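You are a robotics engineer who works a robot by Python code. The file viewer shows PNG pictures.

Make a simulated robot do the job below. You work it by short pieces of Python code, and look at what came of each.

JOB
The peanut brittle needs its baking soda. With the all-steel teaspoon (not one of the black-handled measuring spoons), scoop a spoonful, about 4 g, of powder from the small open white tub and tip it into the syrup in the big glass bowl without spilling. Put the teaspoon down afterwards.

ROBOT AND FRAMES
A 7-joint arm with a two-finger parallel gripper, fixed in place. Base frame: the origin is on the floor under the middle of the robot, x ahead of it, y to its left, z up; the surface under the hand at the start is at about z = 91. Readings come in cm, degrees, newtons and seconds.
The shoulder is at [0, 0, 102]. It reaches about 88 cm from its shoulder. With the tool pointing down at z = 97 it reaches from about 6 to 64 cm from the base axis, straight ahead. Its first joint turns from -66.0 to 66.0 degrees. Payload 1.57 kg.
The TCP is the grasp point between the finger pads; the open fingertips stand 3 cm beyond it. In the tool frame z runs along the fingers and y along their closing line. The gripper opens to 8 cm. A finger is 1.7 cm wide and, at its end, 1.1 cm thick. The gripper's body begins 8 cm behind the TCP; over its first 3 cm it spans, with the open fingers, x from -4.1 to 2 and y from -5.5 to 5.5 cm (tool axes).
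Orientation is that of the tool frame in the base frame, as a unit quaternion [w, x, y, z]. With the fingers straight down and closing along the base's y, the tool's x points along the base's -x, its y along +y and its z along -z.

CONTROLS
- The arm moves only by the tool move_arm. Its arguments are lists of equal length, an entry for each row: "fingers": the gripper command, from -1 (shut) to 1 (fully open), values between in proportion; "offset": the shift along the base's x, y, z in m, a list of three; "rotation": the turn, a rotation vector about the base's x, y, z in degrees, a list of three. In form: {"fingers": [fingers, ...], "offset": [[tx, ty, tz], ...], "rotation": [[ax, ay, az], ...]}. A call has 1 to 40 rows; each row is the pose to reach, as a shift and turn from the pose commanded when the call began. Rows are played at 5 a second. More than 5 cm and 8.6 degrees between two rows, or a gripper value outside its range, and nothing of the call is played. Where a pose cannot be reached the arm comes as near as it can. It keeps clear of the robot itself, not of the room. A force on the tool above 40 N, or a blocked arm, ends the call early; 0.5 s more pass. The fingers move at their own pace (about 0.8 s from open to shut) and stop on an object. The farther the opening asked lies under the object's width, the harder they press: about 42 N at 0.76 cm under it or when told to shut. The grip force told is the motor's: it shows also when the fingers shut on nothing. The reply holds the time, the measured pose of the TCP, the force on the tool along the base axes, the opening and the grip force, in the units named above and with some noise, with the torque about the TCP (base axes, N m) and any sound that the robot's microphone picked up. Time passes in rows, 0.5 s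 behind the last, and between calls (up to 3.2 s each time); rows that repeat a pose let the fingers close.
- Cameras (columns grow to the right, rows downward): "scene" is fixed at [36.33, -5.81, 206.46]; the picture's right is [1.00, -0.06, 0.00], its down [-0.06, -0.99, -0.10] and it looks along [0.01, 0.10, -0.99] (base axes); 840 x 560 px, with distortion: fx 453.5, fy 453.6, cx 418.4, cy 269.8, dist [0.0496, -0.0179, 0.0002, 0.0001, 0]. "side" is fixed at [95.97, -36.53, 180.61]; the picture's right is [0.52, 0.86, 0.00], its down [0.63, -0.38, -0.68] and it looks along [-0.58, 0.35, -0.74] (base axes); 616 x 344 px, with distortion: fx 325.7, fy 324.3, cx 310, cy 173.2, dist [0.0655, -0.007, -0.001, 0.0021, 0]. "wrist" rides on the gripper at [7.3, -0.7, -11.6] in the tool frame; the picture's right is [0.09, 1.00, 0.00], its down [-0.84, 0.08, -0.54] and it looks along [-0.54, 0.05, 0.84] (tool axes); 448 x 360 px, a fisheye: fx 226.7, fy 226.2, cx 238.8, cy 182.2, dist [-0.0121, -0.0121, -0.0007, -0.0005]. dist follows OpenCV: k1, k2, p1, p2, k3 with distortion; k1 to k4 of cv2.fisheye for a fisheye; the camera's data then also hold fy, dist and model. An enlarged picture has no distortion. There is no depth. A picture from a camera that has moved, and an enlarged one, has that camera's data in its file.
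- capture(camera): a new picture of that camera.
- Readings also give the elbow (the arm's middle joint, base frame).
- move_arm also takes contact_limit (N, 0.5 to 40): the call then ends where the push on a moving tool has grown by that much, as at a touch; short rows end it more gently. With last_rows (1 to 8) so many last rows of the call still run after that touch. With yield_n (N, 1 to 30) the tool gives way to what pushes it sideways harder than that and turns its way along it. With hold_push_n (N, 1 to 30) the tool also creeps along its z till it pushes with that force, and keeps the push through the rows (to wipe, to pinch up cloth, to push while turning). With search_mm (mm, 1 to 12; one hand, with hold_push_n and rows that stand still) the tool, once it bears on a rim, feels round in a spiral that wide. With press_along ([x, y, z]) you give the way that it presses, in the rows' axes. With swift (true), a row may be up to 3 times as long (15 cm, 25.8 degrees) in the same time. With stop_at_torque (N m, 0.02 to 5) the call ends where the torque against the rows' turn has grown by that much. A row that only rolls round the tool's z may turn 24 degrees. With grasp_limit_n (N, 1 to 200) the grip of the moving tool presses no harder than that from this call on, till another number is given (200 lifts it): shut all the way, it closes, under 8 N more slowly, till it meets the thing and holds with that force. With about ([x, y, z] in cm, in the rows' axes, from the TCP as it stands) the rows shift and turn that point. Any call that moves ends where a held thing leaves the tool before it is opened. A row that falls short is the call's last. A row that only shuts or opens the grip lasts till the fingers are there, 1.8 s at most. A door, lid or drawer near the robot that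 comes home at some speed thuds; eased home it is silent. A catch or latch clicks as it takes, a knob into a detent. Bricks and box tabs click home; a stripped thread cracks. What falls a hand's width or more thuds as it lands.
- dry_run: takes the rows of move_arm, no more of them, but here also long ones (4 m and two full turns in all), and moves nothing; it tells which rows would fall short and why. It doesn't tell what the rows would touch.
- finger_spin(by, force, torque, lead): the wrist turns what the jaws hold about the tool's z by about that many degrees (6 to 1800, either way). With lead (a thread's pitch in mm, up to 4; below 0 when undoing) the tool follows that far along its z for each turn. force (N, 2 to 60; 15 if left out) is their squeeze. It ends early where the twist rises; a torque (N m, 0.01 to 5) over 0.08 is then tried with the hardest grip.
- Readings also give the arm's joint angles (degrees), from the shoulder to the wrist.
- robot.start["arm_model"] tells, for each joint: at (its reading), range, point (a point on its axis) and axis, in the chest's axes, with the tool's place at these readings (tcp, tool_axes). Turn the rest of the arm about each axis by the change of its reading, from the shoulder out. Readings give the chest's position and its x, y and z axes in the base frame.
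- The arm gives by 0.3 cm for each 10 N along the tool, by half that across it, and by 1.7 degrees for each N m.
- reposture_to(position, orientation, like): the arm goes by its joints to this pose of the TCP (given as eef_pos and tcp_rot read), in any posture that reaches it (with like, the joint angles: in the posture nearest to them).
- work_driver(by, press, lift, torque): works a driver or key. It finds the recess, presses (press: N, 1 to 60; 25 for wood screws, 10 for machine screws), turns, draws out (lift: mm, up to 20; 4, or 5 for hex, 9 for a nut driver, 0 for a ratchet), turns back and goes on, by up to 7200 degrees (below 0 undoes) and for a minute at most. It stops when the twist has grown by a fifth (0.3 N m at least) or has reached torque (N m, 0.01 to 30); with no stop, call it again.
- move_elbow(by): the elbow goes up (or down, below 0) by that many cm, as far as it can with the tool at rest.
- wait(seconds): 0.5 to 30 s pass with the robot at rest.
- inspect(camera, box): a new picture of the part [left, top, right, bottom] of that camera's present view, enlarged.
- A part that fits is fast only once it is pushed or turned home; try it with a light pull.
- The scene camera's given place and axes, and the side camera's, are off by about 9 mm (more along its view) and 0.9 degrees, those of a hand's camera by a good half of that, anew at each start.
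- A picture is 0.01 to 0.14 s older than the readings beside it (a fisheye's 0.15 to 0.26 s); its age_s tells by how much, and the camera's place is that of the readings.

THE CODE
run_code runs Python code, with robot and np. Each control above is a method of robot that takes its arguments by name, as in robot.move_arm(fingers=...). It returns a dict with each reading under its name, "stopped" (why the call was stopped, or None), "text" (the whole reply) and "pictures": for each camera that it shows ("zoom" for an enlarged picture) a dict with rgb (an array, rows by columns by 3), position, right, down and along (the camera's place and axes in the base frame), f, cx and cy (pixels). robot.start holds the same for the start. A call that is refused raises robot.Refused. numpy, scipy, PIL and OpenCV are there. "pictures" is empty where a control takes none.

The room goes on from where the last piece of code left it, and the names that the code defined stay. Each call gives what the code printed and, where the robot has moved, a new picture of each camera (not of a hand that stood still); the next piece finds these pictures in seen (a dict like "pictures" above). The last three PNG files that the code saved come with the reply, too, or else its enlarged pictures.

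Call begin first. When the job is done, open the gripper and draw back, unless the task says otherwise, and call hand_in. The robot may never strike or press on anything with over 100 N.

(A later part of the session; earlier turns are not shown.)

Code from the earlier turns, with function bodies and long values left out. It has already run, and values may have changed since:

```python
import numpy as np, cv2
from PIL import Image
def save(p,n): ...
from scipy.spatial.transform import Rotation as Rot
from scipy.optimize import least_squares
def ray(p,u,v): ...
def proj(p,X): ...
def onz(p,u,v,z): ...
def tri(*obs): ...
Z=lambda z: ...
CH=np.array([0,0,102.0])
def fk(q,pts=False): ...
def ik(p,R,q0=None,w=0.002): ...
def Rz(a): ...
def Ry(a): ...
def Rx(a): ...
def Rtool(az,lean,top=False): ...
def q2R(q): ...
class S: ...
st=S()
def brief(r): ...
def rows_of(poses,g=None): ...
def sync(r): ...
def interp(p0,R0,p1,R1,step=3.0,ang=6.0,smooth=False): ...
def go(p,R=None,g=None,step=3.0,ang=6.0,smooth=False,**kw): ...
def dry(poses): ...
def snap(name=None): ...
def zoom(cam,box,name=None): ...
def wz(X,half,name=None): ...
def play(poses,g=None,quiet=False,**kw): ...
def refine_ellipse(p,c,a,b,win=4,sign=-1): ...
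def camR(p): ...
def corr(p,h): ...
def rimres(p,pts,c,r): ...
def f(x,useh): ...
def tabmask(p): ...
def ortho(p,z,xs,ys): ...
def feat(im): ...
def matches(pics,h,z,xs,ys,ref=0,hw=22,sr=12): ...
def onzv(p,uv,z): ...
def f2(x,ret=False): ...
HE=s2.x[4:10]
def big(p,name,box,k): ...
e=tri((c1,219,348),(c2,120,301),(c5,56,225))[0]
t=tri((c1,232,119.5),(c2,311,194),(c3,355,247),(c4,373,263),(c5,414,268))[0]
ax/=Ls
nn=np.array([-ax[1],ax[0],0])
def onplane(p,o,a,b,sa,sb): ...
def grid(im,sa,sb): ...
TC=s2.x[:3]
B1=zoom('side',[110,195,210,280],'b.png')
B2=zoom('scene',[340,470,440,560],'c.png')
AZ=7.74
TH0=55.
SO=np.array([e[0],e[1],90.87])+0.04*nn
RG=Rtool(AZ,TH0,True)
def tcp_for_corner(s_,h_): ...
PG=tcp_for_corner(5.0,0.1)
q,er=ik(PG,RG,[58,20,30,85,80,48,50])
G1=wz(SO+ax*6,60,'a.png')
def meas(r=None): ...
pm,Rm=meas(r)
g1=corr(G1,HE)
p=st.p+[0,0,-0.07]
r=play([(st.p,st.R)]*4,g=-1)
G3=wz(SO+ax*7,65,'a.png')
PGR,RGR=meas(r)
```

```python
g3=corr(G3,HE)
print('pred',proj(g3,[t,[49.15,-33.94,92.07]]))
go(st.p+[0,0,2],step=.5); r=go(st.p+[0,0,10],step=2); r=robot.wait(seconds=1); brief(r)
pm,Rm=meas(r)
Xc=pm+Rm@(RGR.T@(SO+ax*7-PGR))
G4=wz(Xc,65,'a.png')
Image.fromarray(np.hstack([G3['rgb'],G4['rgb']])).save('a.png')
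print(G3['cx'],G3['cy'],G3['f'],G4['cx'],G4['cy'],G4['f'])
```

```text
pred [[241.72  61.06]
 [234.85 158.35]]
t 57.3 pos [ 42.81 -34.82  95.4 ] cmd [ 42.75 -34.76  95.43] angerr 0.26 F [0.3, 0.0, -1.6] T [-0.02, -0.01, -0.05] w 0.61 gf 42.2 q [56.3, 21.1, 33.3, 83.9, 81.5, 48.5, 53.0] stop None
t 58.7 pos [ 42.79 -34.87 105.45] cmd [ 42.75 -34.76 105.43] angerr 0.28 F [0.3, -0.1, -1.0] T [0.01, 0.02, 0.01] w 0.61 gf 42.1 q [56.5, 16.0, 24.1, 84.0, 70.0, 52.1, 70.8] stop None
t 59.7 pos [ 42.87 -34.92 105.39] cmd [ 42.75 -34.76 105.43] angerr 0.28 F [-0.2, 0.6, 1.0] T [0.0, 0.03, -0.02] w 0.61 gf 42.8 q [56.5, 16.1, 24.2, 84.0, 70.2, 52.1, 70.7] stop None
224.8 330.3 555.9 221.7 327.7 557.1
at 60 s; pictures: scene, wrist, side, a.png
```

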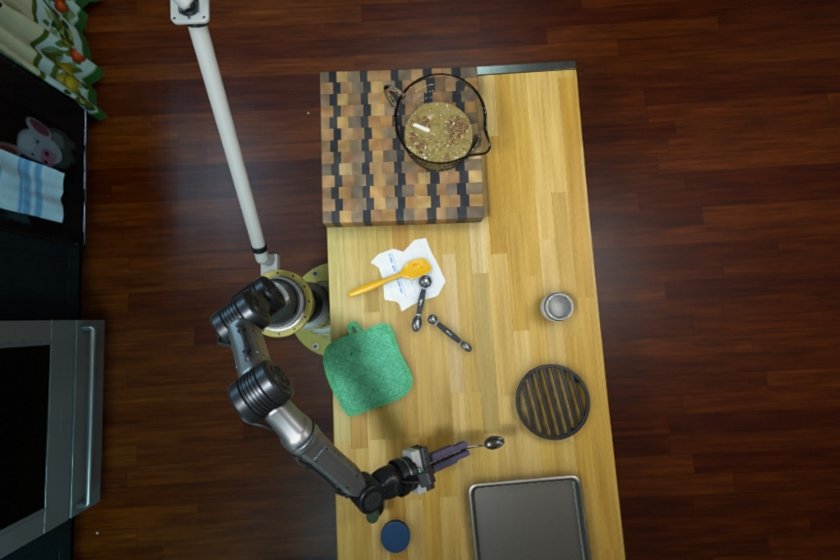

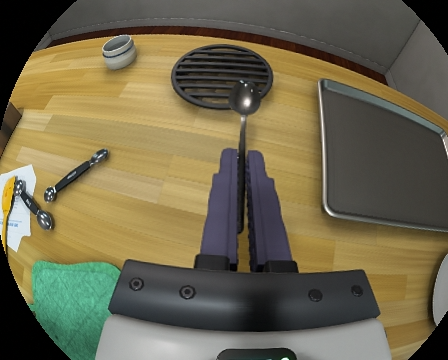

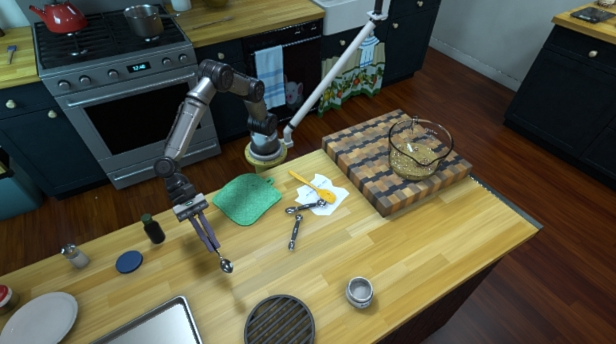

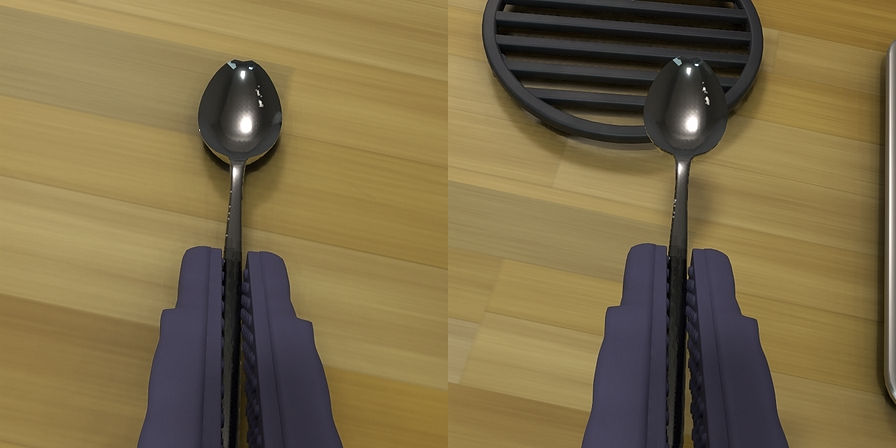

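```python
RS0=np.stack([ax,nn,[0,0,1.]],1)           # spoon frame at rest
R_ts=RGR.T@RS0                              # spoon axes in tool frame
o_ts=RGR.T@(np.array([e[0],e[1],90.87])-PGR)
print(R_ts,o_ts)
TIP=np.array([14.03,0,.86]); BWL=np.array([11.7,0,.9])
def Rs(az,phi,roll=0): return Rz(az)@Ry(phi)@Rx(roll)
def pose(X,az,phi,roll=0,pt=TIP):
    R=Rs(az,phi,roll)@R_ts.T
    return np.array(X,float)-R@(o_ts+R_ts@pt),R
def spoonpts(P,p=None,R=None):
    if p is None: p,R=meas()
    return p+(o_ts+np.atleast_2d(P)@R_ts.T)@R.T
def spath(keys,pt=TIP,step=1.5,ang=4,smooth=True):
    # keys: [x,y,z,az,phi,roll]
    K=np.array(keys,float); seg=np.maximum(np.linalg.norm(np.diff(K[:,:3],axis=0),axis=1)/step,np.linalg.norm(np.diff(K[:,3:],axis=0),axis=1)/ang)
    cs=np.r_[0,np.cumsum(np.maximum(seg,1e-6))]; n=max(1,int(np.ceil(cs[-1]*(1.57 if smooth else 1)))); u=np.arange(1,n+1)/n
    if smooth: u=(1-np.cos(np.pi*u))/2
    Q=np.stack([np.interp(u*cs[-1],cs,K[:,i]) for i in range(6)],1)
    return [pose(k[:3],*k[3:],pt=pt) for k in Q]
def curkey(pt=TIP):
    X=spoonpts(pt,st.p,st.R)[0]; a=Rot.from_matrix(st.R@R_ts).as_euler('ZYX',degrees=True); return np.r_[X,a]
def iks(P,q=None,every=1):
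    q=np.array(st.last['joint angles']) if q is None else q; out=[]
    for i,(p,R) in enumerate(P):
        q,er=ik(p,R,q); out.append(np.r_[q,er])
    return np.array(out)
def run(P,**kw):
    while P:
        r=play(P[:40],**kw); P=P[40:]
        if r['stopped']: break
    return r
print(curkey())
P=spath([curkey(),[62,-10,118,25,15,0],[55,18,122,50,15,0],[44,34,122,65,15,0]],step=3.5,ang=6)
print(len(P)); print(iks(P)[::3]); print(dry(P))
```

```text
[[ 0.57  0.    0.82]
 [ 0.   -1.    0.  ]
 [ 0.82  0.   -0.57]] [-3.86  0.15 -1.  ]
[ 53.68 -33.45 103.6    7.69   0.36  -0.08]
35
[[ 56.22  15.72  24.15  84.35  69.79  51.82  71.     0.  ]
 [ 54.19  14.59  22.66  84.7   66.9   51.82  74.83   0.  ]
 [ 49.6   12.87  19.34  84.49  60.42  52.42  83.51   0.  ]
 [ 42.38  12.21  14.31  81.66  50.7   55.08  96.84   0.  ]
 [ 32.83  14.86   7.88  73.44  39.39  61.91 112.94   0.  ]
 [ 23.73  15.88   4.05  68.17  33.89  68.52 121.03   0.  ]
 [ 15.11  11.64   4.    71.52  33.79  69.45 121.34   0.  ]
 [  5.32  10.41   3.21  71.49  32.94  70.51 123.61   0.  ]
 [ -3.45   8.1    3.23  73.44  32.27  69.96 125.17   0.  ]
 [-10.92   5.38   3.7   76.37  31.62  68.36 126.53   0.  ]
 [-16.49   4.41   3.85  77.42  30.92  67.26 128.04   0.  ]
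 [-19.19   4.21   3.87  77.63  30.52  66.76 128.88   0.  ]]
every row is in reach
at 60 s; pictures: scene, wrist, side
```

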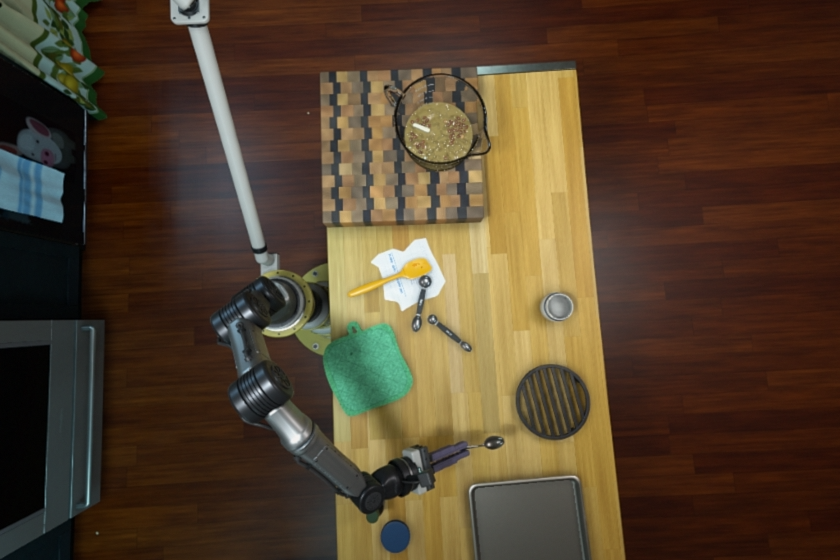

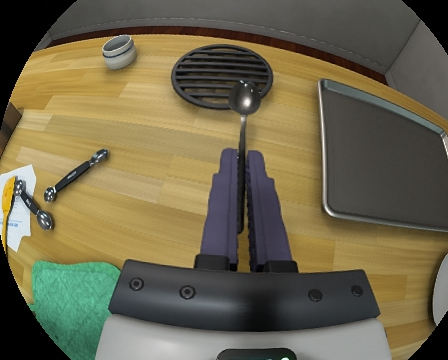

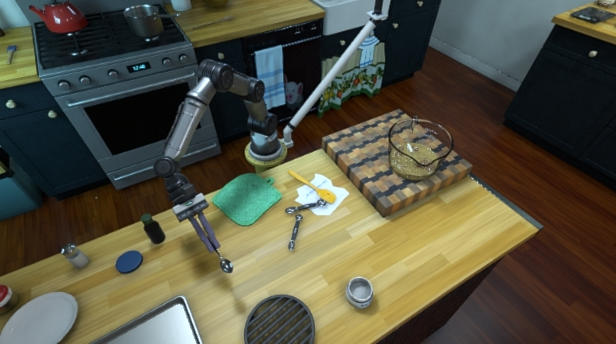

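```python
run(spath([curkey(),[62,-10,118,25,15,0],[55,18,122,50,15,0],[52,28,122,75,15,0]],step=3.5,ang=6)); r=robot.wait(seconds=1); brief(r)
BC=np.array([42.5,38,109.])
W1=snap(); W1z=wz(BC,125,'a.png')
run(spath([curkey(),[40,40,122,55,15,0]],step=3.5,ang=6)); r=robot.wait(seconds=1); brief(r)
W2=snap(); W2z=wz(BC,125,'b.png')
```

```text
t 66.6 pos [ 49.31  18.15 126.61] cmd [ 49.21  18.2  126.55] angerr 0.22 F [0.0, -0.8, 0.4] T [-0.05, 0.02, 0.0] w 0.61 gf 42.4 q [-5.3, 24.9, -0.6, 53.6, 37.6, 86.5, 113.3] stop None
t 67.6 pos [ 49.31  18.14 126.62] cmd [ 49.21  18.2  126.55] angerr 0.22 F [-0.1, -0.3, -1.4] T [0.01, 0.0, -0.02] w 0.61 gf 42.5 q [-5.3, 24.9, -0.6, 53.6, 37.6, 86.5, 113.3] stop None
t 69.7 pos [ 34.19  31.63 126.54] cmd [ 34.02  31.75 126.55] angerr 0.20 F [0.4, 0.1, -0.6] T [0.0, 0.01, -0.01] w 0.61 gf 41.9 q [-37.3, -0.8, 4.9, 82.5, 14.2, 55.2, 158.1] stop None
t 70.7 pos [ 34.17  31.64 126.54] cmd [ 34.02  31.75 126.55] angerr 0.20 F [0.8, 0.7, -0.4] T [-0.02, 0.0, -0.01] w 0.61 gf 42.0 q [-37.3, -0.9, 4.9, 82.5, 14.2, 55.2, 158.0] stop None
at 71 s; pictures: scene, wrist, side, a.png, b.png
```

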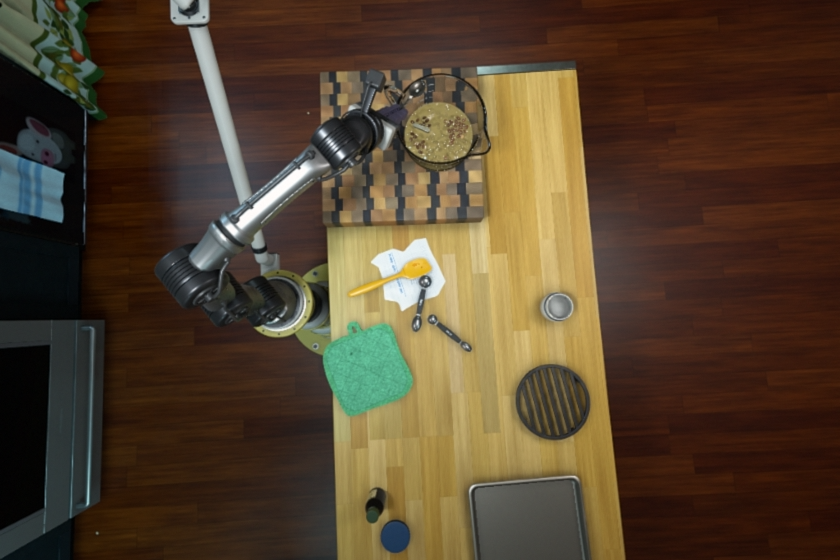

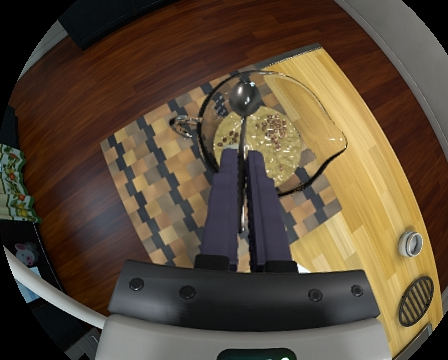

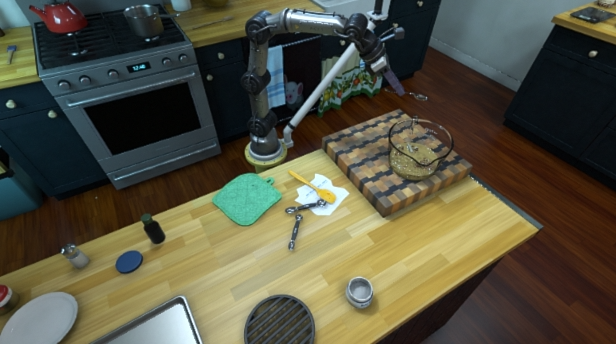

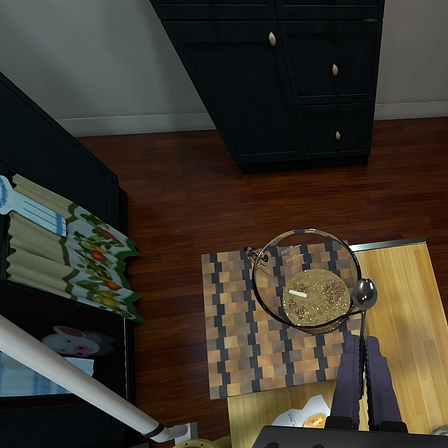

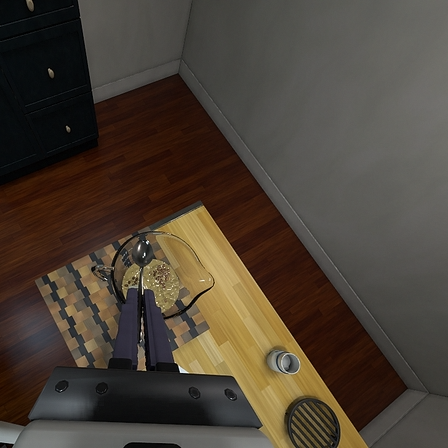

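```python
W3=zoom('wrist',[185,55,355,205]); big(W3,'a.png',(0,0,448,448),2)
big(W1z,'b.png',(230,210,390,350),6)
```

```text
at 71 s; pictures: a.png, b.png
```

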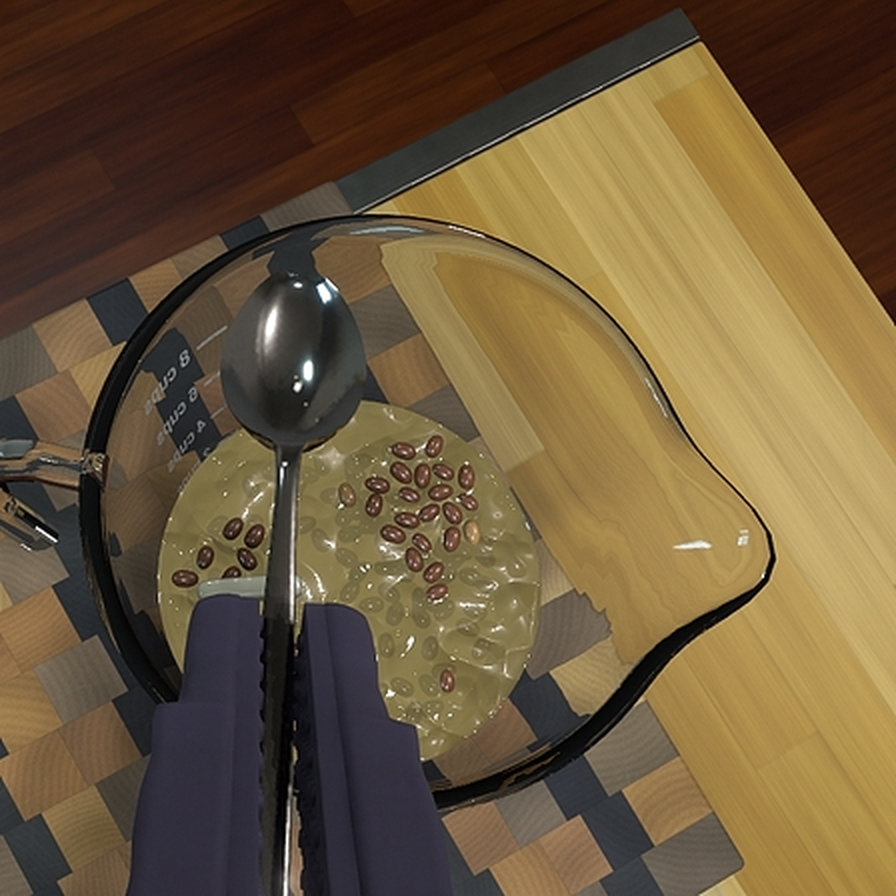

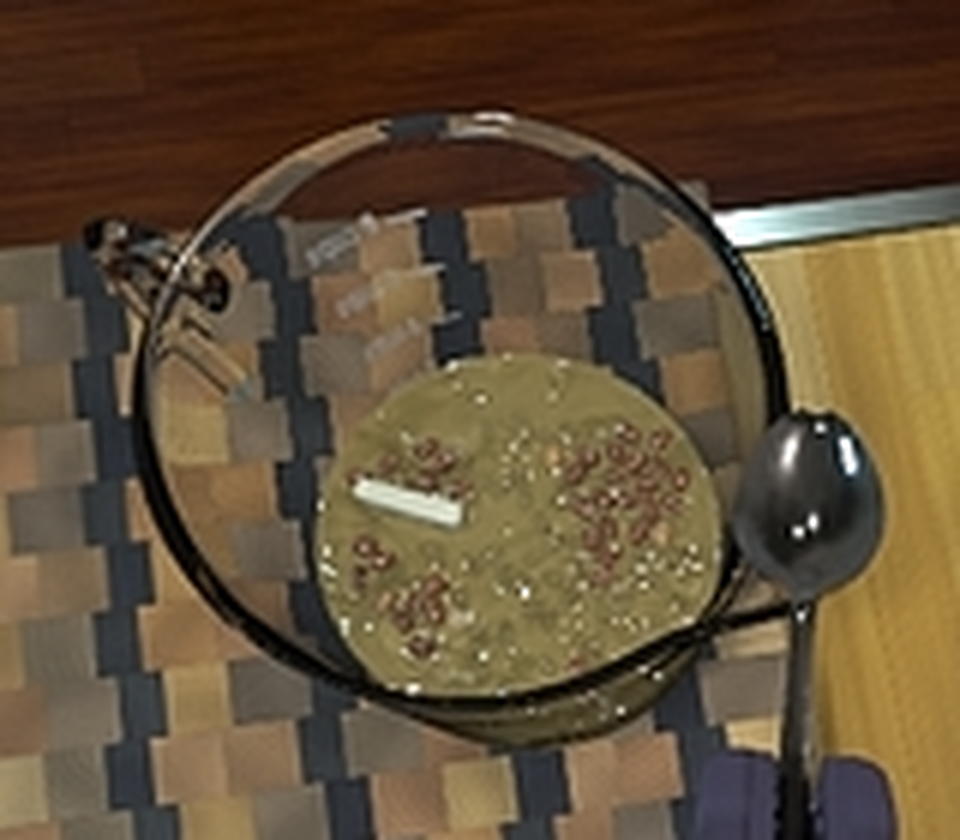

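```python
w3=corr(W3,HE); w1=corr(W1z,HE)
a3=np.array([(370,214),(250,241),(160,306),(100,398),(79,510),(100,620),(150,697),(480,236),(570,285),(640,360),(450,808),(540,778)])/2-.25
a1=np.array([(460,112),(300,158),(190,250),(134,400),(165,535),(250,645),(380,700),(500,712),(620,152),(720,240),(780,360)])/6+[230,210]-.42
def fc(x,A): return np.concatenate([rimres(p,u,x[:3],x[3]) for p,u in A])
sb=least_squares(fc,[42,38,109,10],args=([(w3,a3),(w1,a1)],)); print('rim',sb.x,np.abs(sb.fun).max())
b3=np.array([(370,401),(460,434),(520,500),(541,590),(515,690),(430,760),(160,600),(180,505),(235,432)])/2-.25
b1=np.array([(520,353),(410,385),(335,460),(317,545),(350,650),(620,378),(700,455),(723,540)])/6+[230,210]-.42
ss=least_squares(fc,[42,38,100,8],args=([(w3,b3),(w1,b1)],)); print('syrup',ss.x,np.abs(ss.fun).max())
print('tan peanut',tri((w3,347/2,494/2),(w1,230+553/6,210+457/6)))
BR=sb.x
# hand model (tool frame points)
def boxpts(x,y,z,n=4): return np.array([[a,b,c] for a in np.linspace(*x,n) for b in np.linspace(*y,n) for c in np.linspace(*z,n)])
HP=np.vstack([boxpts((-.9,.9),(-1.5,1.5),(-1,3),3),boxpts((-1.1,1.1),(-2.3,2.3),(-8,-1),4),boxpts((-4.1,2.2),(-5.5,5.5),(-11,-8),5),boxpts((-4.5,4.5),(-5,5),(-26,-11),5),boxpts((4,10),(-3,2),(-15,-10.5),3)])
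SPN=np.array([[0,0,.15],[2,0,.15],[4,0,.45],[6,0,.8],[8,0,1.2],[9.5,0,1.1],[11.4,1.43,.9],[11.4,-1.43,.9],[11.5,0,0],[14,0,.86]])
def bowlclear(p,R):
    X=np.vstack([p+HP@R.T,spoonpts(SPN,p,R)]); rr=np.hypot(X[:,0]-BR[0],X[:,1]-BR[1])
    rw=np.interp(X[:,2],[99,BR[2]],[8.2,BR[3]-.3])
    d=np.hypot(rr-rw,np.maximum(X[:,2]-BR[2],0)); return d.min().round(1)
for az in (55,70,85):
  for phi,roll in ((0,0),(30,0),(45,0),(60,0),(70,0),(80,0),(45,60),(45,90),(45,120),(45,-60),(45,-90),(45,-120),(30,100),(30,-100)):
    z=113 if phi==0 else 106
    p,R=pose([BR[0],BR[1],z],az,phi,roll,BWL)
    res=[ik(p,R,q0) for q0 in ([-30,30,5,60,20,70,140],[-30,30,5,60,0,70,60])]
    q,er=min(res,key=lambda x:round(x[1],2))
    print(az,phi,roll,q.round(0),round(er,2),bowlclear(p,R))
```

```text
rim [ 43.73  37.84 109.76  10.34] 0.2032091808137224
syrup [ 43.79  37.73 100.91   8.21] 0.14724222088312544
tan peanut (array([ 45.68,  41.25, 100.46]), [0.01, 0.01])
55 0 0 [-29. -17.  39.  90.  56.  26. 111.] 0.0 2.5
55 30 0 [-36.  11.  11.  82.  11.  52. 156.] 0.0 1.3
55 45 0 [-38.  27.   4.  62.   3.  78. 163.] 0.0 3.7
55 60 0 [-41.  55.  -9.  23.  -1. 115. 165.] 0.11 6.0
55 70 0 [-42.  55.  -9.  25.  -4. 115. 165.] 3.54 7.0
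55 80 0 [-43.  55.  -9.  28.  -7. 115. 165.] 6.91 8.0
55 45 60 [-20.  31.  -9.  86.  47.  72. 172.] 3.65 3.1
55 45 90 [-16.  29.  -9. 104.  72.  66. 172.] 4.61 1.9
55 45 120 [ -15.  -16.   80.   42.   72.   67. -140.] 0.0 1.2
55 45 -60 [-53.   9.  16.  82. -37.  52. 147.] 0.0 2.8
55 45 -90 [-55.  -6.  35.  87. -65.  39. 149.] 0.0 1.6
55 45 -120 [-52. -33.  75.  73. -88.  26. 141.] 0.01 1.0
55 30 100 [-13.  16.  19.  94.  82.  69. 170.] 0.0 0.1
55 30 -100 [-55.   3.  18. 118.  58. -41.  27.] 0.0 0.0
70 0 0 [-20.  -5.  30.  88.  64.  45.  91.] 0.0 2.5
70 30 0 [-31.  15.  10.  77.  19.  59. 133.] 0.0 1.3
70 45 0 [-36.  29.   3.  59.   6.  81. 145.] 0.0 3.7
70 60 0 [-40.  55.  -9.  22.  -2. 115. 149.] 0.14 6.0
70 70 0 [-43.  55.  -9.  24.  -8. 115. 150.] 3.21 7.0
70 80 0 [-46.  56.  -9.  27. -13. 115. 149.] 6.21 8.0
70 45 60 [-21.  40.  -9.  66.  40.  89. 172.] 2.02 3.1
70 45 90 [-14.  37.  -9.  88.  62.  80. 172.] 4.82 1.9
70 45 120 [ -13.    6.   58.   43.   69.   82. -147.] 0.0 1.2
70 45 -60 [-47.   6.  16.  87. -28.  40. 125.] 0.0 2.8
70 45 -90 [-46. -15.  44.  86. -54.  20. 124.] 0.0 1.6
70 45 -120 [-39. -10.  33. 107.   3. -17.  39.] 0.0 1.0
70 30 100 [-12.  39.  -8.  93.  72.  83. 172.] 0.22 0.1
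70 30 -100 [-41.  -7.  29. 114.  15. -28.  53.] 0.0 0.0
85 0 0 [-15.   8.  22.  80.  61.  63.  83.] 0.0 2.5
85 30 0 [-27.  21.   9.  70.  23.  68. 116.] 0.0 1.3
85 45 0 [-34.  33.   1.  54.   8.  85. 129.] 0.0 3.7
85 60 0 [-40.  56.  -9.  20.  -3. 115. 134.] 0.2 6.0
85 70 0 [-44.  56.  -9.  23. -11. 115. 134.] 2.69 7.0
85 80 0 [-47.  57.  -9.  25. -19. 115. 134.] 5.11 8.0
85 45 60 [-22.  53.  -9.  40.  37. 108. 172.] 0.93 3.1
85 45 90 [-15.  46.  -9.  70.  55.  94. 172.] 5.04 1.9
85 45 120 [ -13.   27.   40.   35.   65.   98. -148.] 0.0 1.2
85 45 -60 [-40.   5.  15.  89.  -7.  33.  91.] 0.0 2.8
85 45 -90 [-36. -19.  51.  80.  17.  14.  40.] 0.01 1.6
85 45 -120 [-27.  -1.  23. 109. -59. -28.  86.] 0.0 1.0
85 30 100 [-12.  49.  -9.  75.  66.  97. 172.] 1.6 0.1
85 30 -100 [-28.  -6.  32. 109. -41. -31.  94.] 0.0 0.0
at 71 s; pictures: none, as the robot has not moved
```

```python
und=np.array([(14.03,.80),(13.5,.5),(13,.28),(12.3,.08),(11.5,0),(10.8,.07),(10.2,.3),(9.8,.65),(9.5,1.0),(9,1.15),(8.3,1.12),(7,.92),(6,.72),(5,.5),(3,.1),(0,.05)])[::-1]
hw=np.array([(14.03,.2),(13.8,.45),(13.5,.75),(13,1.05),(12.5,1.25),(12,1.38),(11.4,1.43),(10.8,1.35),(10.2,1.08),(9.8,.7),(9.5,.3),(9,.2),(5,.32),(0,.43)])[::-1]
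SP=[]
for s_ in np.arange(4,14.04,.1):
    b=np.interp(s_,*und.T); w=np.interp(s_,*hw.T); top=np.interp(s_,[4,6,8.3,9.5,11.5,14],[.5,.9,1.3,1.2,.9,.86])
    for k in np.linspace(-1,1,9): SP.append([s_,k*w,b+(top-b)*k*k*(s_>9.5)])
SP=np.array(SP)
def tubclear(p,R):
    X=spoonpts(SP,p,R); rr=np.hypot(X[:,0]-TC[0],X[:,1]-TC[1])
    dr=np.maximum(np.maximum(2.93-rr,rr-3.19),0); dz=np.maximum(X[:,2]-TC[2],0); d=np.hypot(dr,dz)
    d[(rr>2.93)&(dz==0)]=-(rr-2.93)[(rr>2.93)&(dz==0)]
    u=(X-TC)@(R@R_ts)[:,0]*0+((X-TC)[:,:2]@ud[:2])
    H=p+HP@R.T; rh=np.hypot(H[:,0]-TC[0],H[:,1]-TC[1]); dh=np.hypot(np.maximum(rh-3.5,0),np.maximum(H[:,2]-TC[2],0))
    return np.array([d[u<0].min(),d[u>=0].min() if (u>=0).any() else 9,X[:,2].min(),dh.min()])
AZT=15.; ud=Rz(AZT)@np.array([1.,0,0])
def tk(u,z,phi,n=0): return np.r_[TC[0]+u*ud[0]-n*ud[1],TC[1]+u*ud[1]+n*ud[0],z,AZT,phi,0]
KS=[(-1.0,97.5,50),(-0.7,95,50),(0.0,93.7,50),(0.5,92.6,50),(1.0,91.95,48),(1.8,91.85,44),(2.4,91.9,39),(2.5,92.5,35),(2.5,93.2,29),(2.5,94,21),(2.5,95,11),(2.5,96,2),(2.5,97,-4),(2.4,98,-4)]
q=np.array([8,50,0,30,5,90,158.])
for k in KS:
    K=tk(*k); p,R=pose(K[:3],*K[3:]); q,er=ik(p,R,q); W_=fk(q,True)[2][5]
    print(k,tubclear(p,R),q.round(0),round(er,2),np.linalg.norm(W_-CH).round(1))
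```

```text
(-1.0, 97.5, 50) [ 2.26  9.   97.47  8.62] [  7.  66.  -9.  14.   2. 100. 159.] 1.31 66.4
(-0.7, 95, 50) [ 0.38  9.   94.97  6.13] [  7.  69.  -9.  14.   2.  99. 159.] 0.83 66.4
(0.0, 93.7, 50) [ 0.19  9.   93.67  4.69] [  6.  70.  -9.  14.   2.  98. 159.] 0.93 66.4
(0.5, 92.6, 50) [ 0.54  2.06 92.57  3.51] [  6.  71.  -9.  14.   2.  96. 159.] 0.97 66.4
(1.0, 91.95, 48) [ 0.6   1.72 91.92  2.67] [  6.  71.  -9.  14.   3.  95. 159.] 0.41 66.4
(1.8, 91.85, 44) [ 0.62  1.14 91.82  2.18] [  7.  84. -18.   2.   4. 101. 159.] 0.0 65.5
(2.4, 91.9, 39) [ 0.44  0.54 91.86  1.68] [  8.  90. -26.   2.   6. 101. 159.] 0.97 64.9
(2.5, 92.5, 35) [ 0.56  0.44 92.45  1.91] [  8.  90. -26.   2.   8. 100. 159.] 2.19 64.9
(2.5, 93.2, 29) [ 0.56  0.45 93.14  2.1 ] [  9.  90. -26.   2.  11.  98. 158.] 4.11 64.9
(2.5, 94, 21) [ 0.52  0.45 93.83  2.2 ] [ 11.  91. -26.   2.  15.  96. 156.] 6.6 64.9
(2.5, 95, 11) [ 0.52  0.45 94.56  2.31] [ 14.  92. -26.   2.  22.  93. 152.] 9.51 64.9
(2.5, 96, 2) [-4.62  0.48 95.23  2.38] [ 16.  94. -26.   2.  29.  89. 147.] 11.84 64.9
(2.5, 97, -4) [-4.54  1.18 95.74  2.53] [ 18.  95. -26.   2.  36.  87. 142.] 13.17 64.9
(2.4, 98, -4) [ 2.03  2.07 96.74  3.11] [ 18.  94. -26.   2.  35.  87. 143.] 13.06 64.9
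at 71 s; pictures: none, as the robot has not moved
```

```python
def tubclear(p,R):
    X=spoonpts(SP,p,R); rr=np.hypot(X[:,0]-TC[0],X[:,1]-TC[1])
    ro=np.interp(X[:,2],[93.8,94.8,95.0],[3.7,3.5,3.19])
    dr=np.maximum(np.maximum(2.93-rr,rr-ro),0); dz=np.maximum(X[:,2]-TC[2],0); d=np.hypot(dr,dz)
    u=(X-TC)[:,:2]@ud[:2]
    H=p+HP@R.T; rh=np.hypot(H[:,0]-TC[0],H[:,1]-TC[1]); dh=np.hypot(np.maximum(rh-3.5,0),np.maximum(H[:,2]-TC[2],0))
    return np.array([d[u<0].min(),d[u>=0].min() if (u>=0).any() else 9,X[:,2].min(),dh.min()])
def wdist(p,R): return np.linalg.norm(p-22.1*R[:,2]-CH)
AZT=12.; ud=Rz(AZT)@np.array([1.,0,0])
KS=[(-0.6,97.5,40),(-0.3,95.8,42),(0.3,94.6,42),(0.6,93.6,42),(1.0,92.7,42),(1.6,92.0,42),(2.4,91.9,40),(2.5,92.5,35),(2.5,93.2,29),(2.5,94,21),(2.5,95,11),(2.5,96,2),(2.5,97,-4),(2.4,98,-4)]
for k in KS:
    K=tk(*k); p,R=pose(K[:3],*K[3:]); q,er=ik(p,R,[8,40,10,50,10,60,150.])
    print(k,tubclear(p,R),q.round(0),round(er,2),wdist(p,R).round(1))
```

```text
(-0.6, 97.5, 40) [ 2.22  9.   97.46  7.96] [  8.  44.   5.  43.   6.  74. 159.] 0.0 63.1
(-0.3, 95.8, 42) [ 0.95  9.   95.76  6.38] [  7.  48.   3.  39.   5.  76. 160.] 0.0 63.8
(0.3, 94.6, 42) [ 0.47  2.38 94.56  5.04] [  7.  49.   4.  39.   5.  75. 160.] 0.0 63.9
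(0.6, 93.6, 42) [ 0.3   2.06 93.56  4.  ] [  7.  50.   4.  39.   5.  74. 160.] 0.0 63.8
(1.0, 92.7, 42) [ 0.57  1.76 92.66  3.02] [  7.  51.   4.  39.   5.  74. 160.] 0.0 63.8
(1.6, 92.0, 42) [ 0.43  1.34 91.96  2.2 ] [  7.  53.   3.  37.   5.  74. 160.] 0.0 64.1
(2.4, 91.9, 40) [ 0.55  0.54 91.86  1.75] [  7.  52.   5.  39.   5.  70. 160.] 0.0 63.7
(2.5, 92.5, 35) [ 0.56  0.44 92.45  1.91] [  8.  44.  10.  48.   8.  59. 157.] 0.0 61.3
(2.5, 93.2, 29) [ 0.56  0.45 93.14  2.1 ] [  9.  36.  15.  57.  12.  47. 153.] 0.0 58.4
(2.5, 94, 21) [ 0.52  0.45 93.83  2.2 ] [ 10.  28.  23.  65.  22.  34. 143.] 0.0 54.7
(2.5, 95, 11) [ 0.52  0.45 94.56  2.31] [ 12.  15.  45.  59.  43.  24. 122.] 0.0 50.4
(2.5, 96, 2) [ 0.66  0.48 95.23  2.38] [ 13.   1.  77.  38.  58.  24. 109.] 0.0 47.3
(2.5, 97, -4) [ 1.04  1.18 95.74  2.53] [ 14.  -4.  95.  22.  65.  25. 104.] 0.01 45.6
(2.4, 98, -4) [ 2.03  2.07 96.74  3.11] [ 14.  -5.  92.  25.  64.  25. 104.] 0.0 45.7
at 71 s; pictures: none, as the robot has not moved
```

```python
KB=np.r_[BR[0]+2.3*np.cos(np.radians(65)),BR[1]+2.3*np.sin(np.radians(65)),115,65,-4,0]
KM=np.r_[66,12,114.5,35,-4,0]
KT=tk(2.3,104,-4)
P=spath([curkey(),KB],step=2,ang=5); print(dry(P)); r=run(P)
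P=spath([KB,KM,KT],step=2.5,ang=5); print(len(P),dry(P)); print(min(bowlclear(*x) for x in P)); print(iks(P)[::3].round(0))
```

```text
every row is in reach
t 72.5 pos [ 39.96  29.93 115.94] cmd [ 39.86  29.92 115.99] angerr 0.28 F [1.3, 0.7, -0.4] T [-0.01, 0.0, 0.02] w 0.61 gf 42.4 q [-21.7, -6.5, 26.4, 94.8, 71.2, 38.6, 87.7] stop None
36 every row is in reach
3.7
[[-22.  -7.  27.  95.  72.  39.  87.   0.]
 [-20.  -7.  27.  95.  72.  39.  87.   0.]
 [-16.  -7.  27.  95.  72.  40.  87.   0.]
 [-11.  -6.  27.  94.  72.  40.  87.   0.]
 [ -6.  -4.  26.  93.  71.  40.  87.   0.]
 [ -0.  -1.  26.  90.  71.  40.  88.   0.]
 [  5.   3.  24.  86.  70.  39.  90.   0.]
 [  8.   6.  25.  83.  71.  36.  90.   0.]
 [ 11.   7.  29.  82.  78.  31.  84.   0.]
 [ 12.   9.  33.  80.  84.  27.  79.   0.]
 [ 13.  10.  36.  78.  89.  24.  76.   0.]
 [ 14.  11.  38.  76.  92.  23.  74.   0.]]
at 72 s; pictures: scene, wrist, side
```

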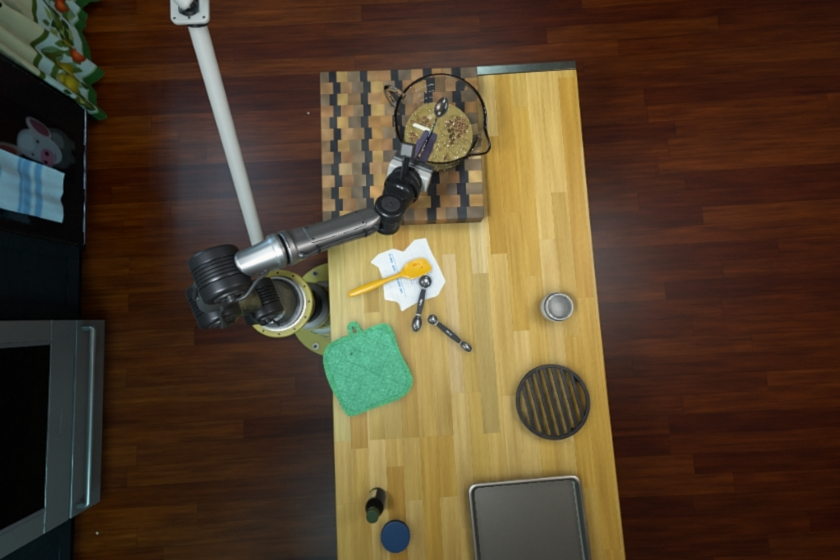

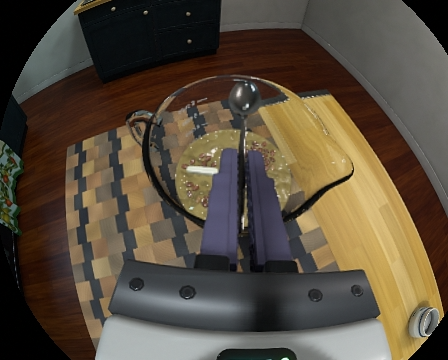

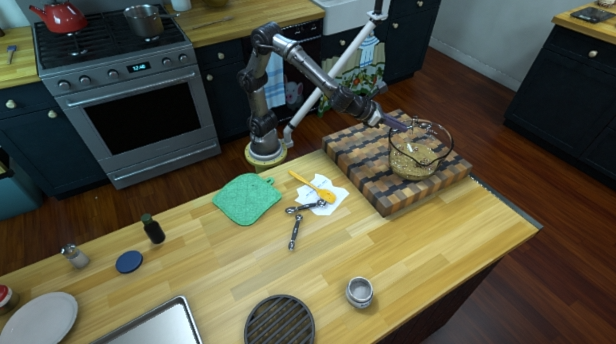

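```python
r=run(P)
r=run(spath([KT,tk(-0.3,99,42)],step=1.5,ang=5))
r=run(spath([curkey(),tk(-0.3,96.6,43)],step=.6,ang=4)); r=robot.wait(seconds=1); st.last=r; brief(r)
def overlay(p,name,k=2,gain=1.0,cam=None):
    c=corr(p,HE) if p.get('cam')=='wrist' else p
    im=cv2.resize(np.clip(p['rgb']*gain,0,255).astype(np.uint8),None,fx=k,fy=k,interpolation=cv2.INTER_CUBIC)
    tt=np.linspace(0,2*np.pi,48)
    for X,col in ((TC+np.c_[2.93*np.cos(tt),2.93*np.sin(tt),0*tt],(255,0,0)),(spoonpts(np.vstack([SP[0::9],SP[8::9]])[::3]),(0,255,0))):
        for u,v in (proj(c,X)+.5)*k-.5: cv2.circle(im,(int(round(u)),int(round(v))),1,col,-1)
    Image.fromarray(im).save(name)
H1=wz(spoonpts(BWL)[0],50); overlay(H1,'a.png')
sv=zoom('side',[325,255,395,320],'b.png')
```

```text
t 79.8 pos [ 62.31  -6.87 104.82] cmd [ 62.18  -6.75 104.99] angerr 0.29 F [-0.2, 0.3, 1.0] T [-0.05, 0.03, -0.02] w 0.61 gf 42.1 q [14.0, 11.5, 37.1, 75.8, 92.8, 22.6, 72.9] stop None
t 83.3 pos [ 63.71  -6.41 107.53] cmd [ 63.65  -6.44 107.68] angerr 0.05 F [-0.2, 0.4, 0.2] T [0.03, 0.03, -0.01] w 0.61 gf 42.3 q [7.4, 55.5, -9.2, 37.6, 4.6, 83.4, 160.5] stop None
t 84.8 pos [ 63.99  -6.46 105.44] cmd [ 63.8   -6.41 105.4 ] angerr 0.36 F [0.0, -0.6, -0.4] T [-0.01, 0.0, -0.01] w 0.61 gf 42.1 q [7.3, 55.6, -7.9, 39.6, 4.6, 80.9, 160.4] stop None
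t 85.8 pos [ 63.98  -6.47 105.47] cmd [ 63.8   -6.41 105.4 ] angerr 0.36 F [-0.2, 0.2, -0.5] T [0.02, 0.02, -0.01] w 0.61 gf 41.9 q [7.3, 55.6, -7.9, 39.6, 4.6, 80.9, 160.4] stop None
at 86 s; pictures: scene, wrist, side, a.png, b.png
```

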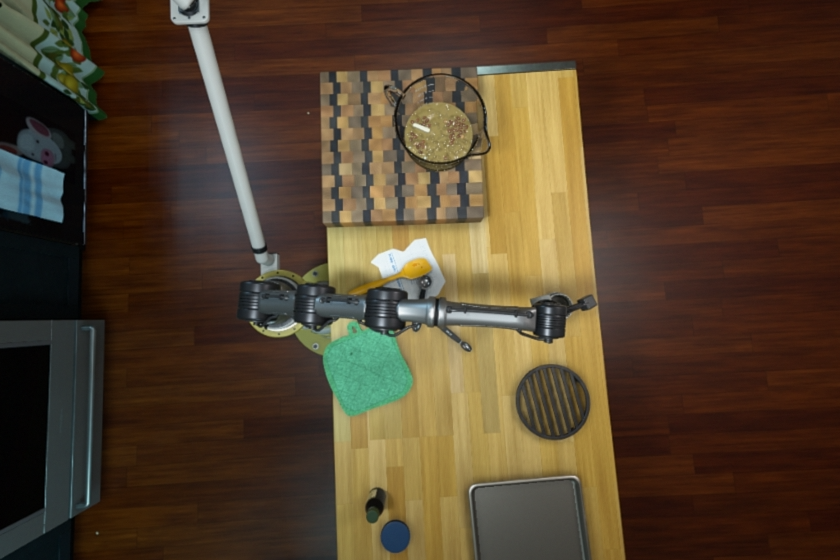

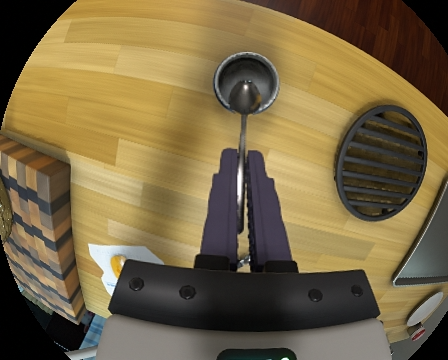

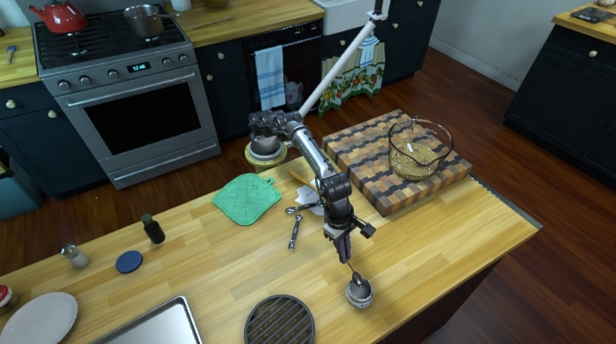

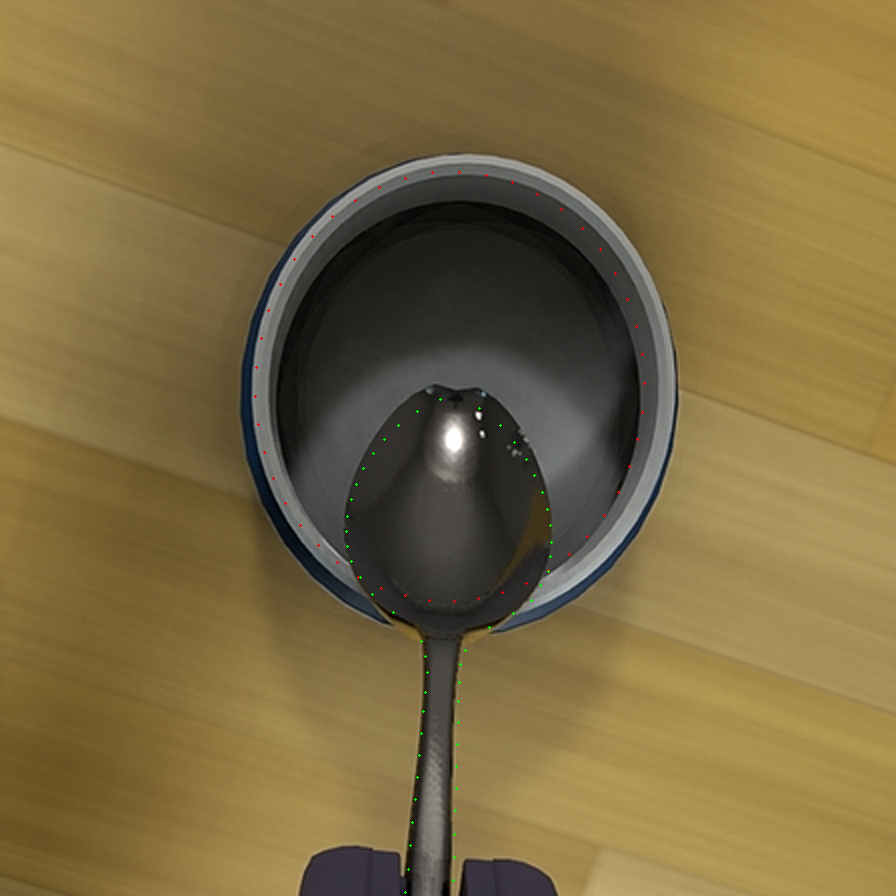

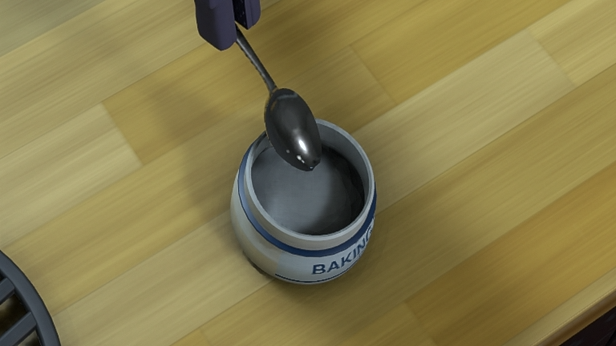

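```python
import time
h1=corr(H1,HE)
pts=np.array([(460,154),(380,170),(310,220),(268,295),(251,390),(263,485),(305,560),(350,594),(540,171),(610,222),(657,300),(672,390),(660,480),(620,555),(570,597)])/2-.25
sx=least_squares(lambda x:rimres(h1,pts,[x[0],x[1],TC[2]],x[2]),[70.8,-5,3.2]); print(sx.x,np.abs(sx.fun).max(),TC)
TC0=TC.copy(); TC=np.array([sx.x[0],sx.x[1],TC[2]])
KW=tk(2.2,98.5,-4)
r=run(spath([curkey(),tk(0.5,99,30),KW],step=1,ang=4))
t0=time.time()
for i in range(3):
    r=robot.wait(seconds=20); print([l for l in r['text'].split('\n') if 'force' in l or 'torque' in l],time.time()-t0)
st.last=r
E0=wz(spoonpts(BWL)[0],35,'a.png'); E0s=zoom('side',[335,262,385,305],'b.png'); E0t=zoom('scene',[530,285,590,330],'c.png')
```

```text
[70.78 -5.28  3.25] 0.06818084787903977 [70.84 -5.08 95.8 ]
t 90.0 pos [62.02 -7.1  99.44] cmd [62.02 -6.98 99.49] angerr 0.06 F [0.3, -0.3, 0.4] T [0.01, 0.0, -0.02] w 0.61 gf 42.2 q [14.4, 13.1, 43.5, 75.1, 109.3, 24.0, 54.8] stop None
['ft_force: [0.1, 0.0, 0.1]', 'mean force: [-0.01, 0.07, -0.28]', 'ft_torque: [0.01, 0.0, 0.0]', 'grasp_force: 42.0'] 37.585538387298584
['ft_force: [-1.2, 0.7, 0.4]', 'mean force: [-0.02, 0.01, -0.26]', 'ft_torque: [0.03, 0.04, -0.01]', 'grasp_force: 42.3'] 69.26186060905457
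['ft_force: [0.4, 0.6, -0.5]', 'mean force: [0.01, -0.02, -0.2]', 'ft_torque: [0.0, 0.0, 0.01]', 'grasp_force: 41.4'] 96.09392046928406
at 150 s; pictures: scene, wrist, side, a.png, b.png, c.png
```

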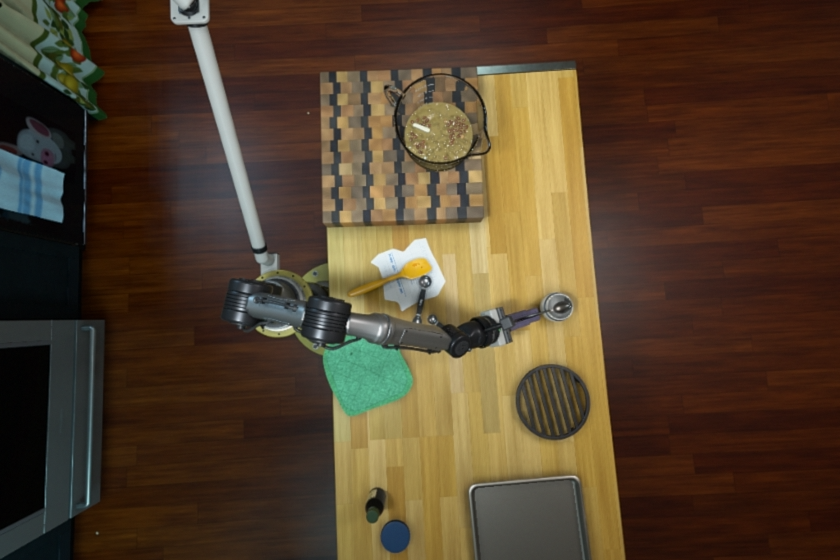

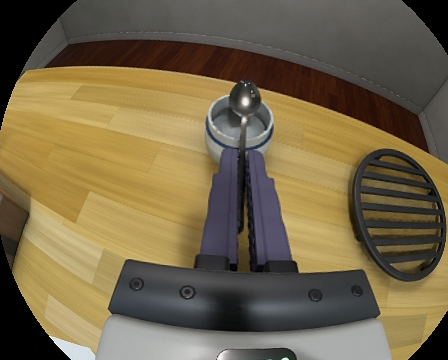

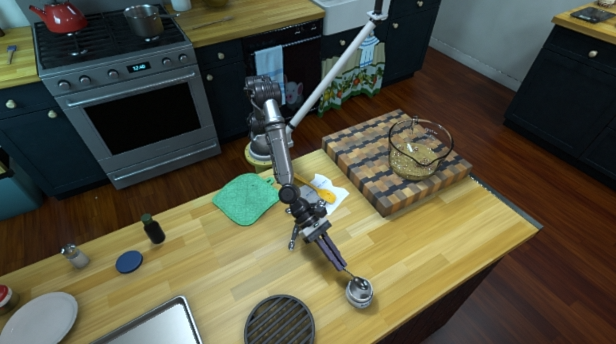

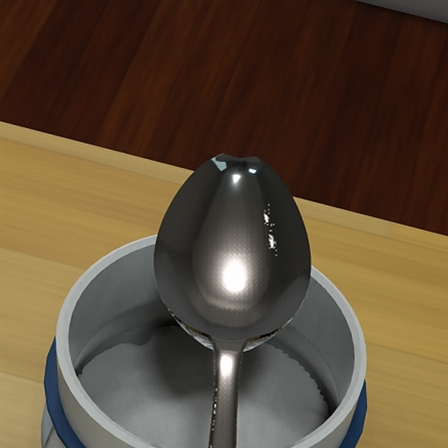

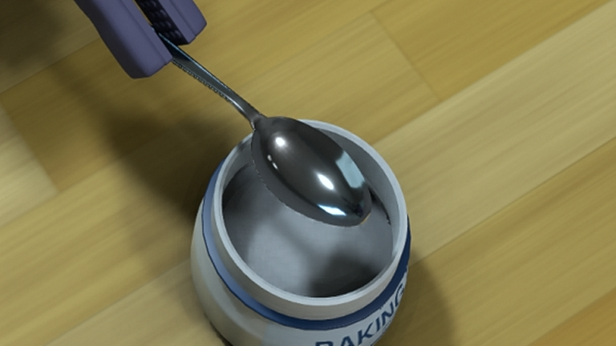

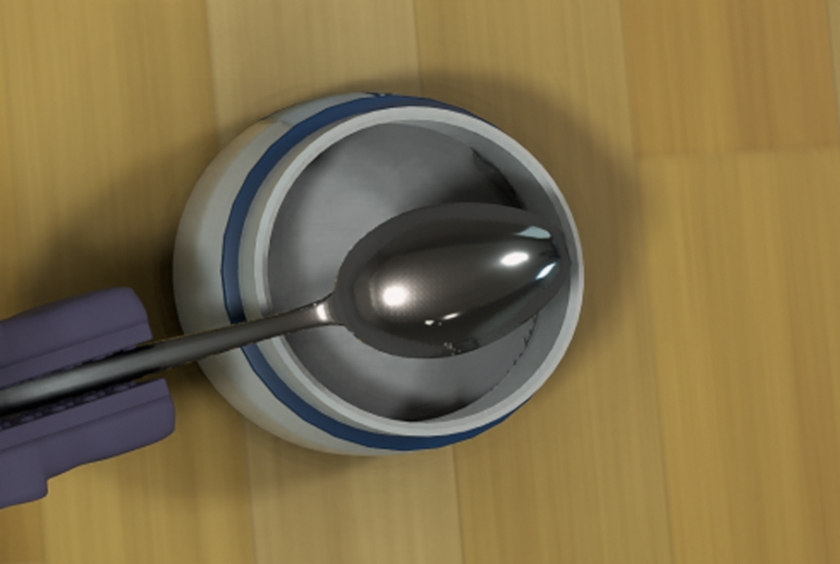

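```python
TC=np.array([70.8,-5.22,95.85])
def where():
    p,R=meas(); X=spoonpts(TIP,p,R)[0]-TC; a=Rot.from_matrix(R@R_ts).as_euler('ZYX',degrees=True)
    print('tip u %.2f n %.2f z %.2f'%(X@ud,X@np.array([-ud[1],ud[0],0]),X[2]+TC[2]),a,'clear',tubclear(p,R))
KS=[tk(-0.1,96.6,43),tk(0.3,94.8,44),tk(0.6,93.8,44)]
P=spath([curkey(),tk(0.5,99,30),KS[0]],step=1,ang=4); r=run(P); where()
P=spath(KS,step=.25,ang=3); print(np.min([tubclear(*x) for x in P],0),max(wdist(*x) for x in P))
r=run(P,contact_limit=3); where()
H2=wz(spoonpts(BWL)[0],45); overlay(H2,'a.png',gain=1.6); sv=zoom('side',[335,262,385,305],'b.png')
```

```text
t 154.1 pos [ 63.99  -6.59 105.37] cmd [ 63.96  -6.51 105.4 ] angerr 0.29 F [0.1, -0.5, 0.4] T [0.0, -0.03, 0.01] w 0.61 gf 41.8 q [7.5, 57.3, -10.8, 40.9, 4.5, 80.8, 160.3] stop None
tip u -0.08 n -0.08 z 96.57 [11.98 42.93  0.27] clear [ 1.7   9.   96.54  7.05]
[ 0.44  2.   93.77  4.26] 64.97842874270954
t 158.1 pos [ 64.98  -6.42 102.65] cmd [ 64.8   -6.33 102.72] angerr 0.24 F [0.4, -0.4, -0.4] T [-0.02, -0.01, -0.03] w 0.61 gf 41.6 q [6.9, 60.2, -10.0, 38.6, 3.9, 80.3, 160.8] stop None
tip u 0.76 n -0.14 z 93.73 [11.85 43.99  0.11] clear [ 0.56  1.74 93.7   4.15]
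at 158 s; pictures: scene, wrist, side, a.png, b.png
```

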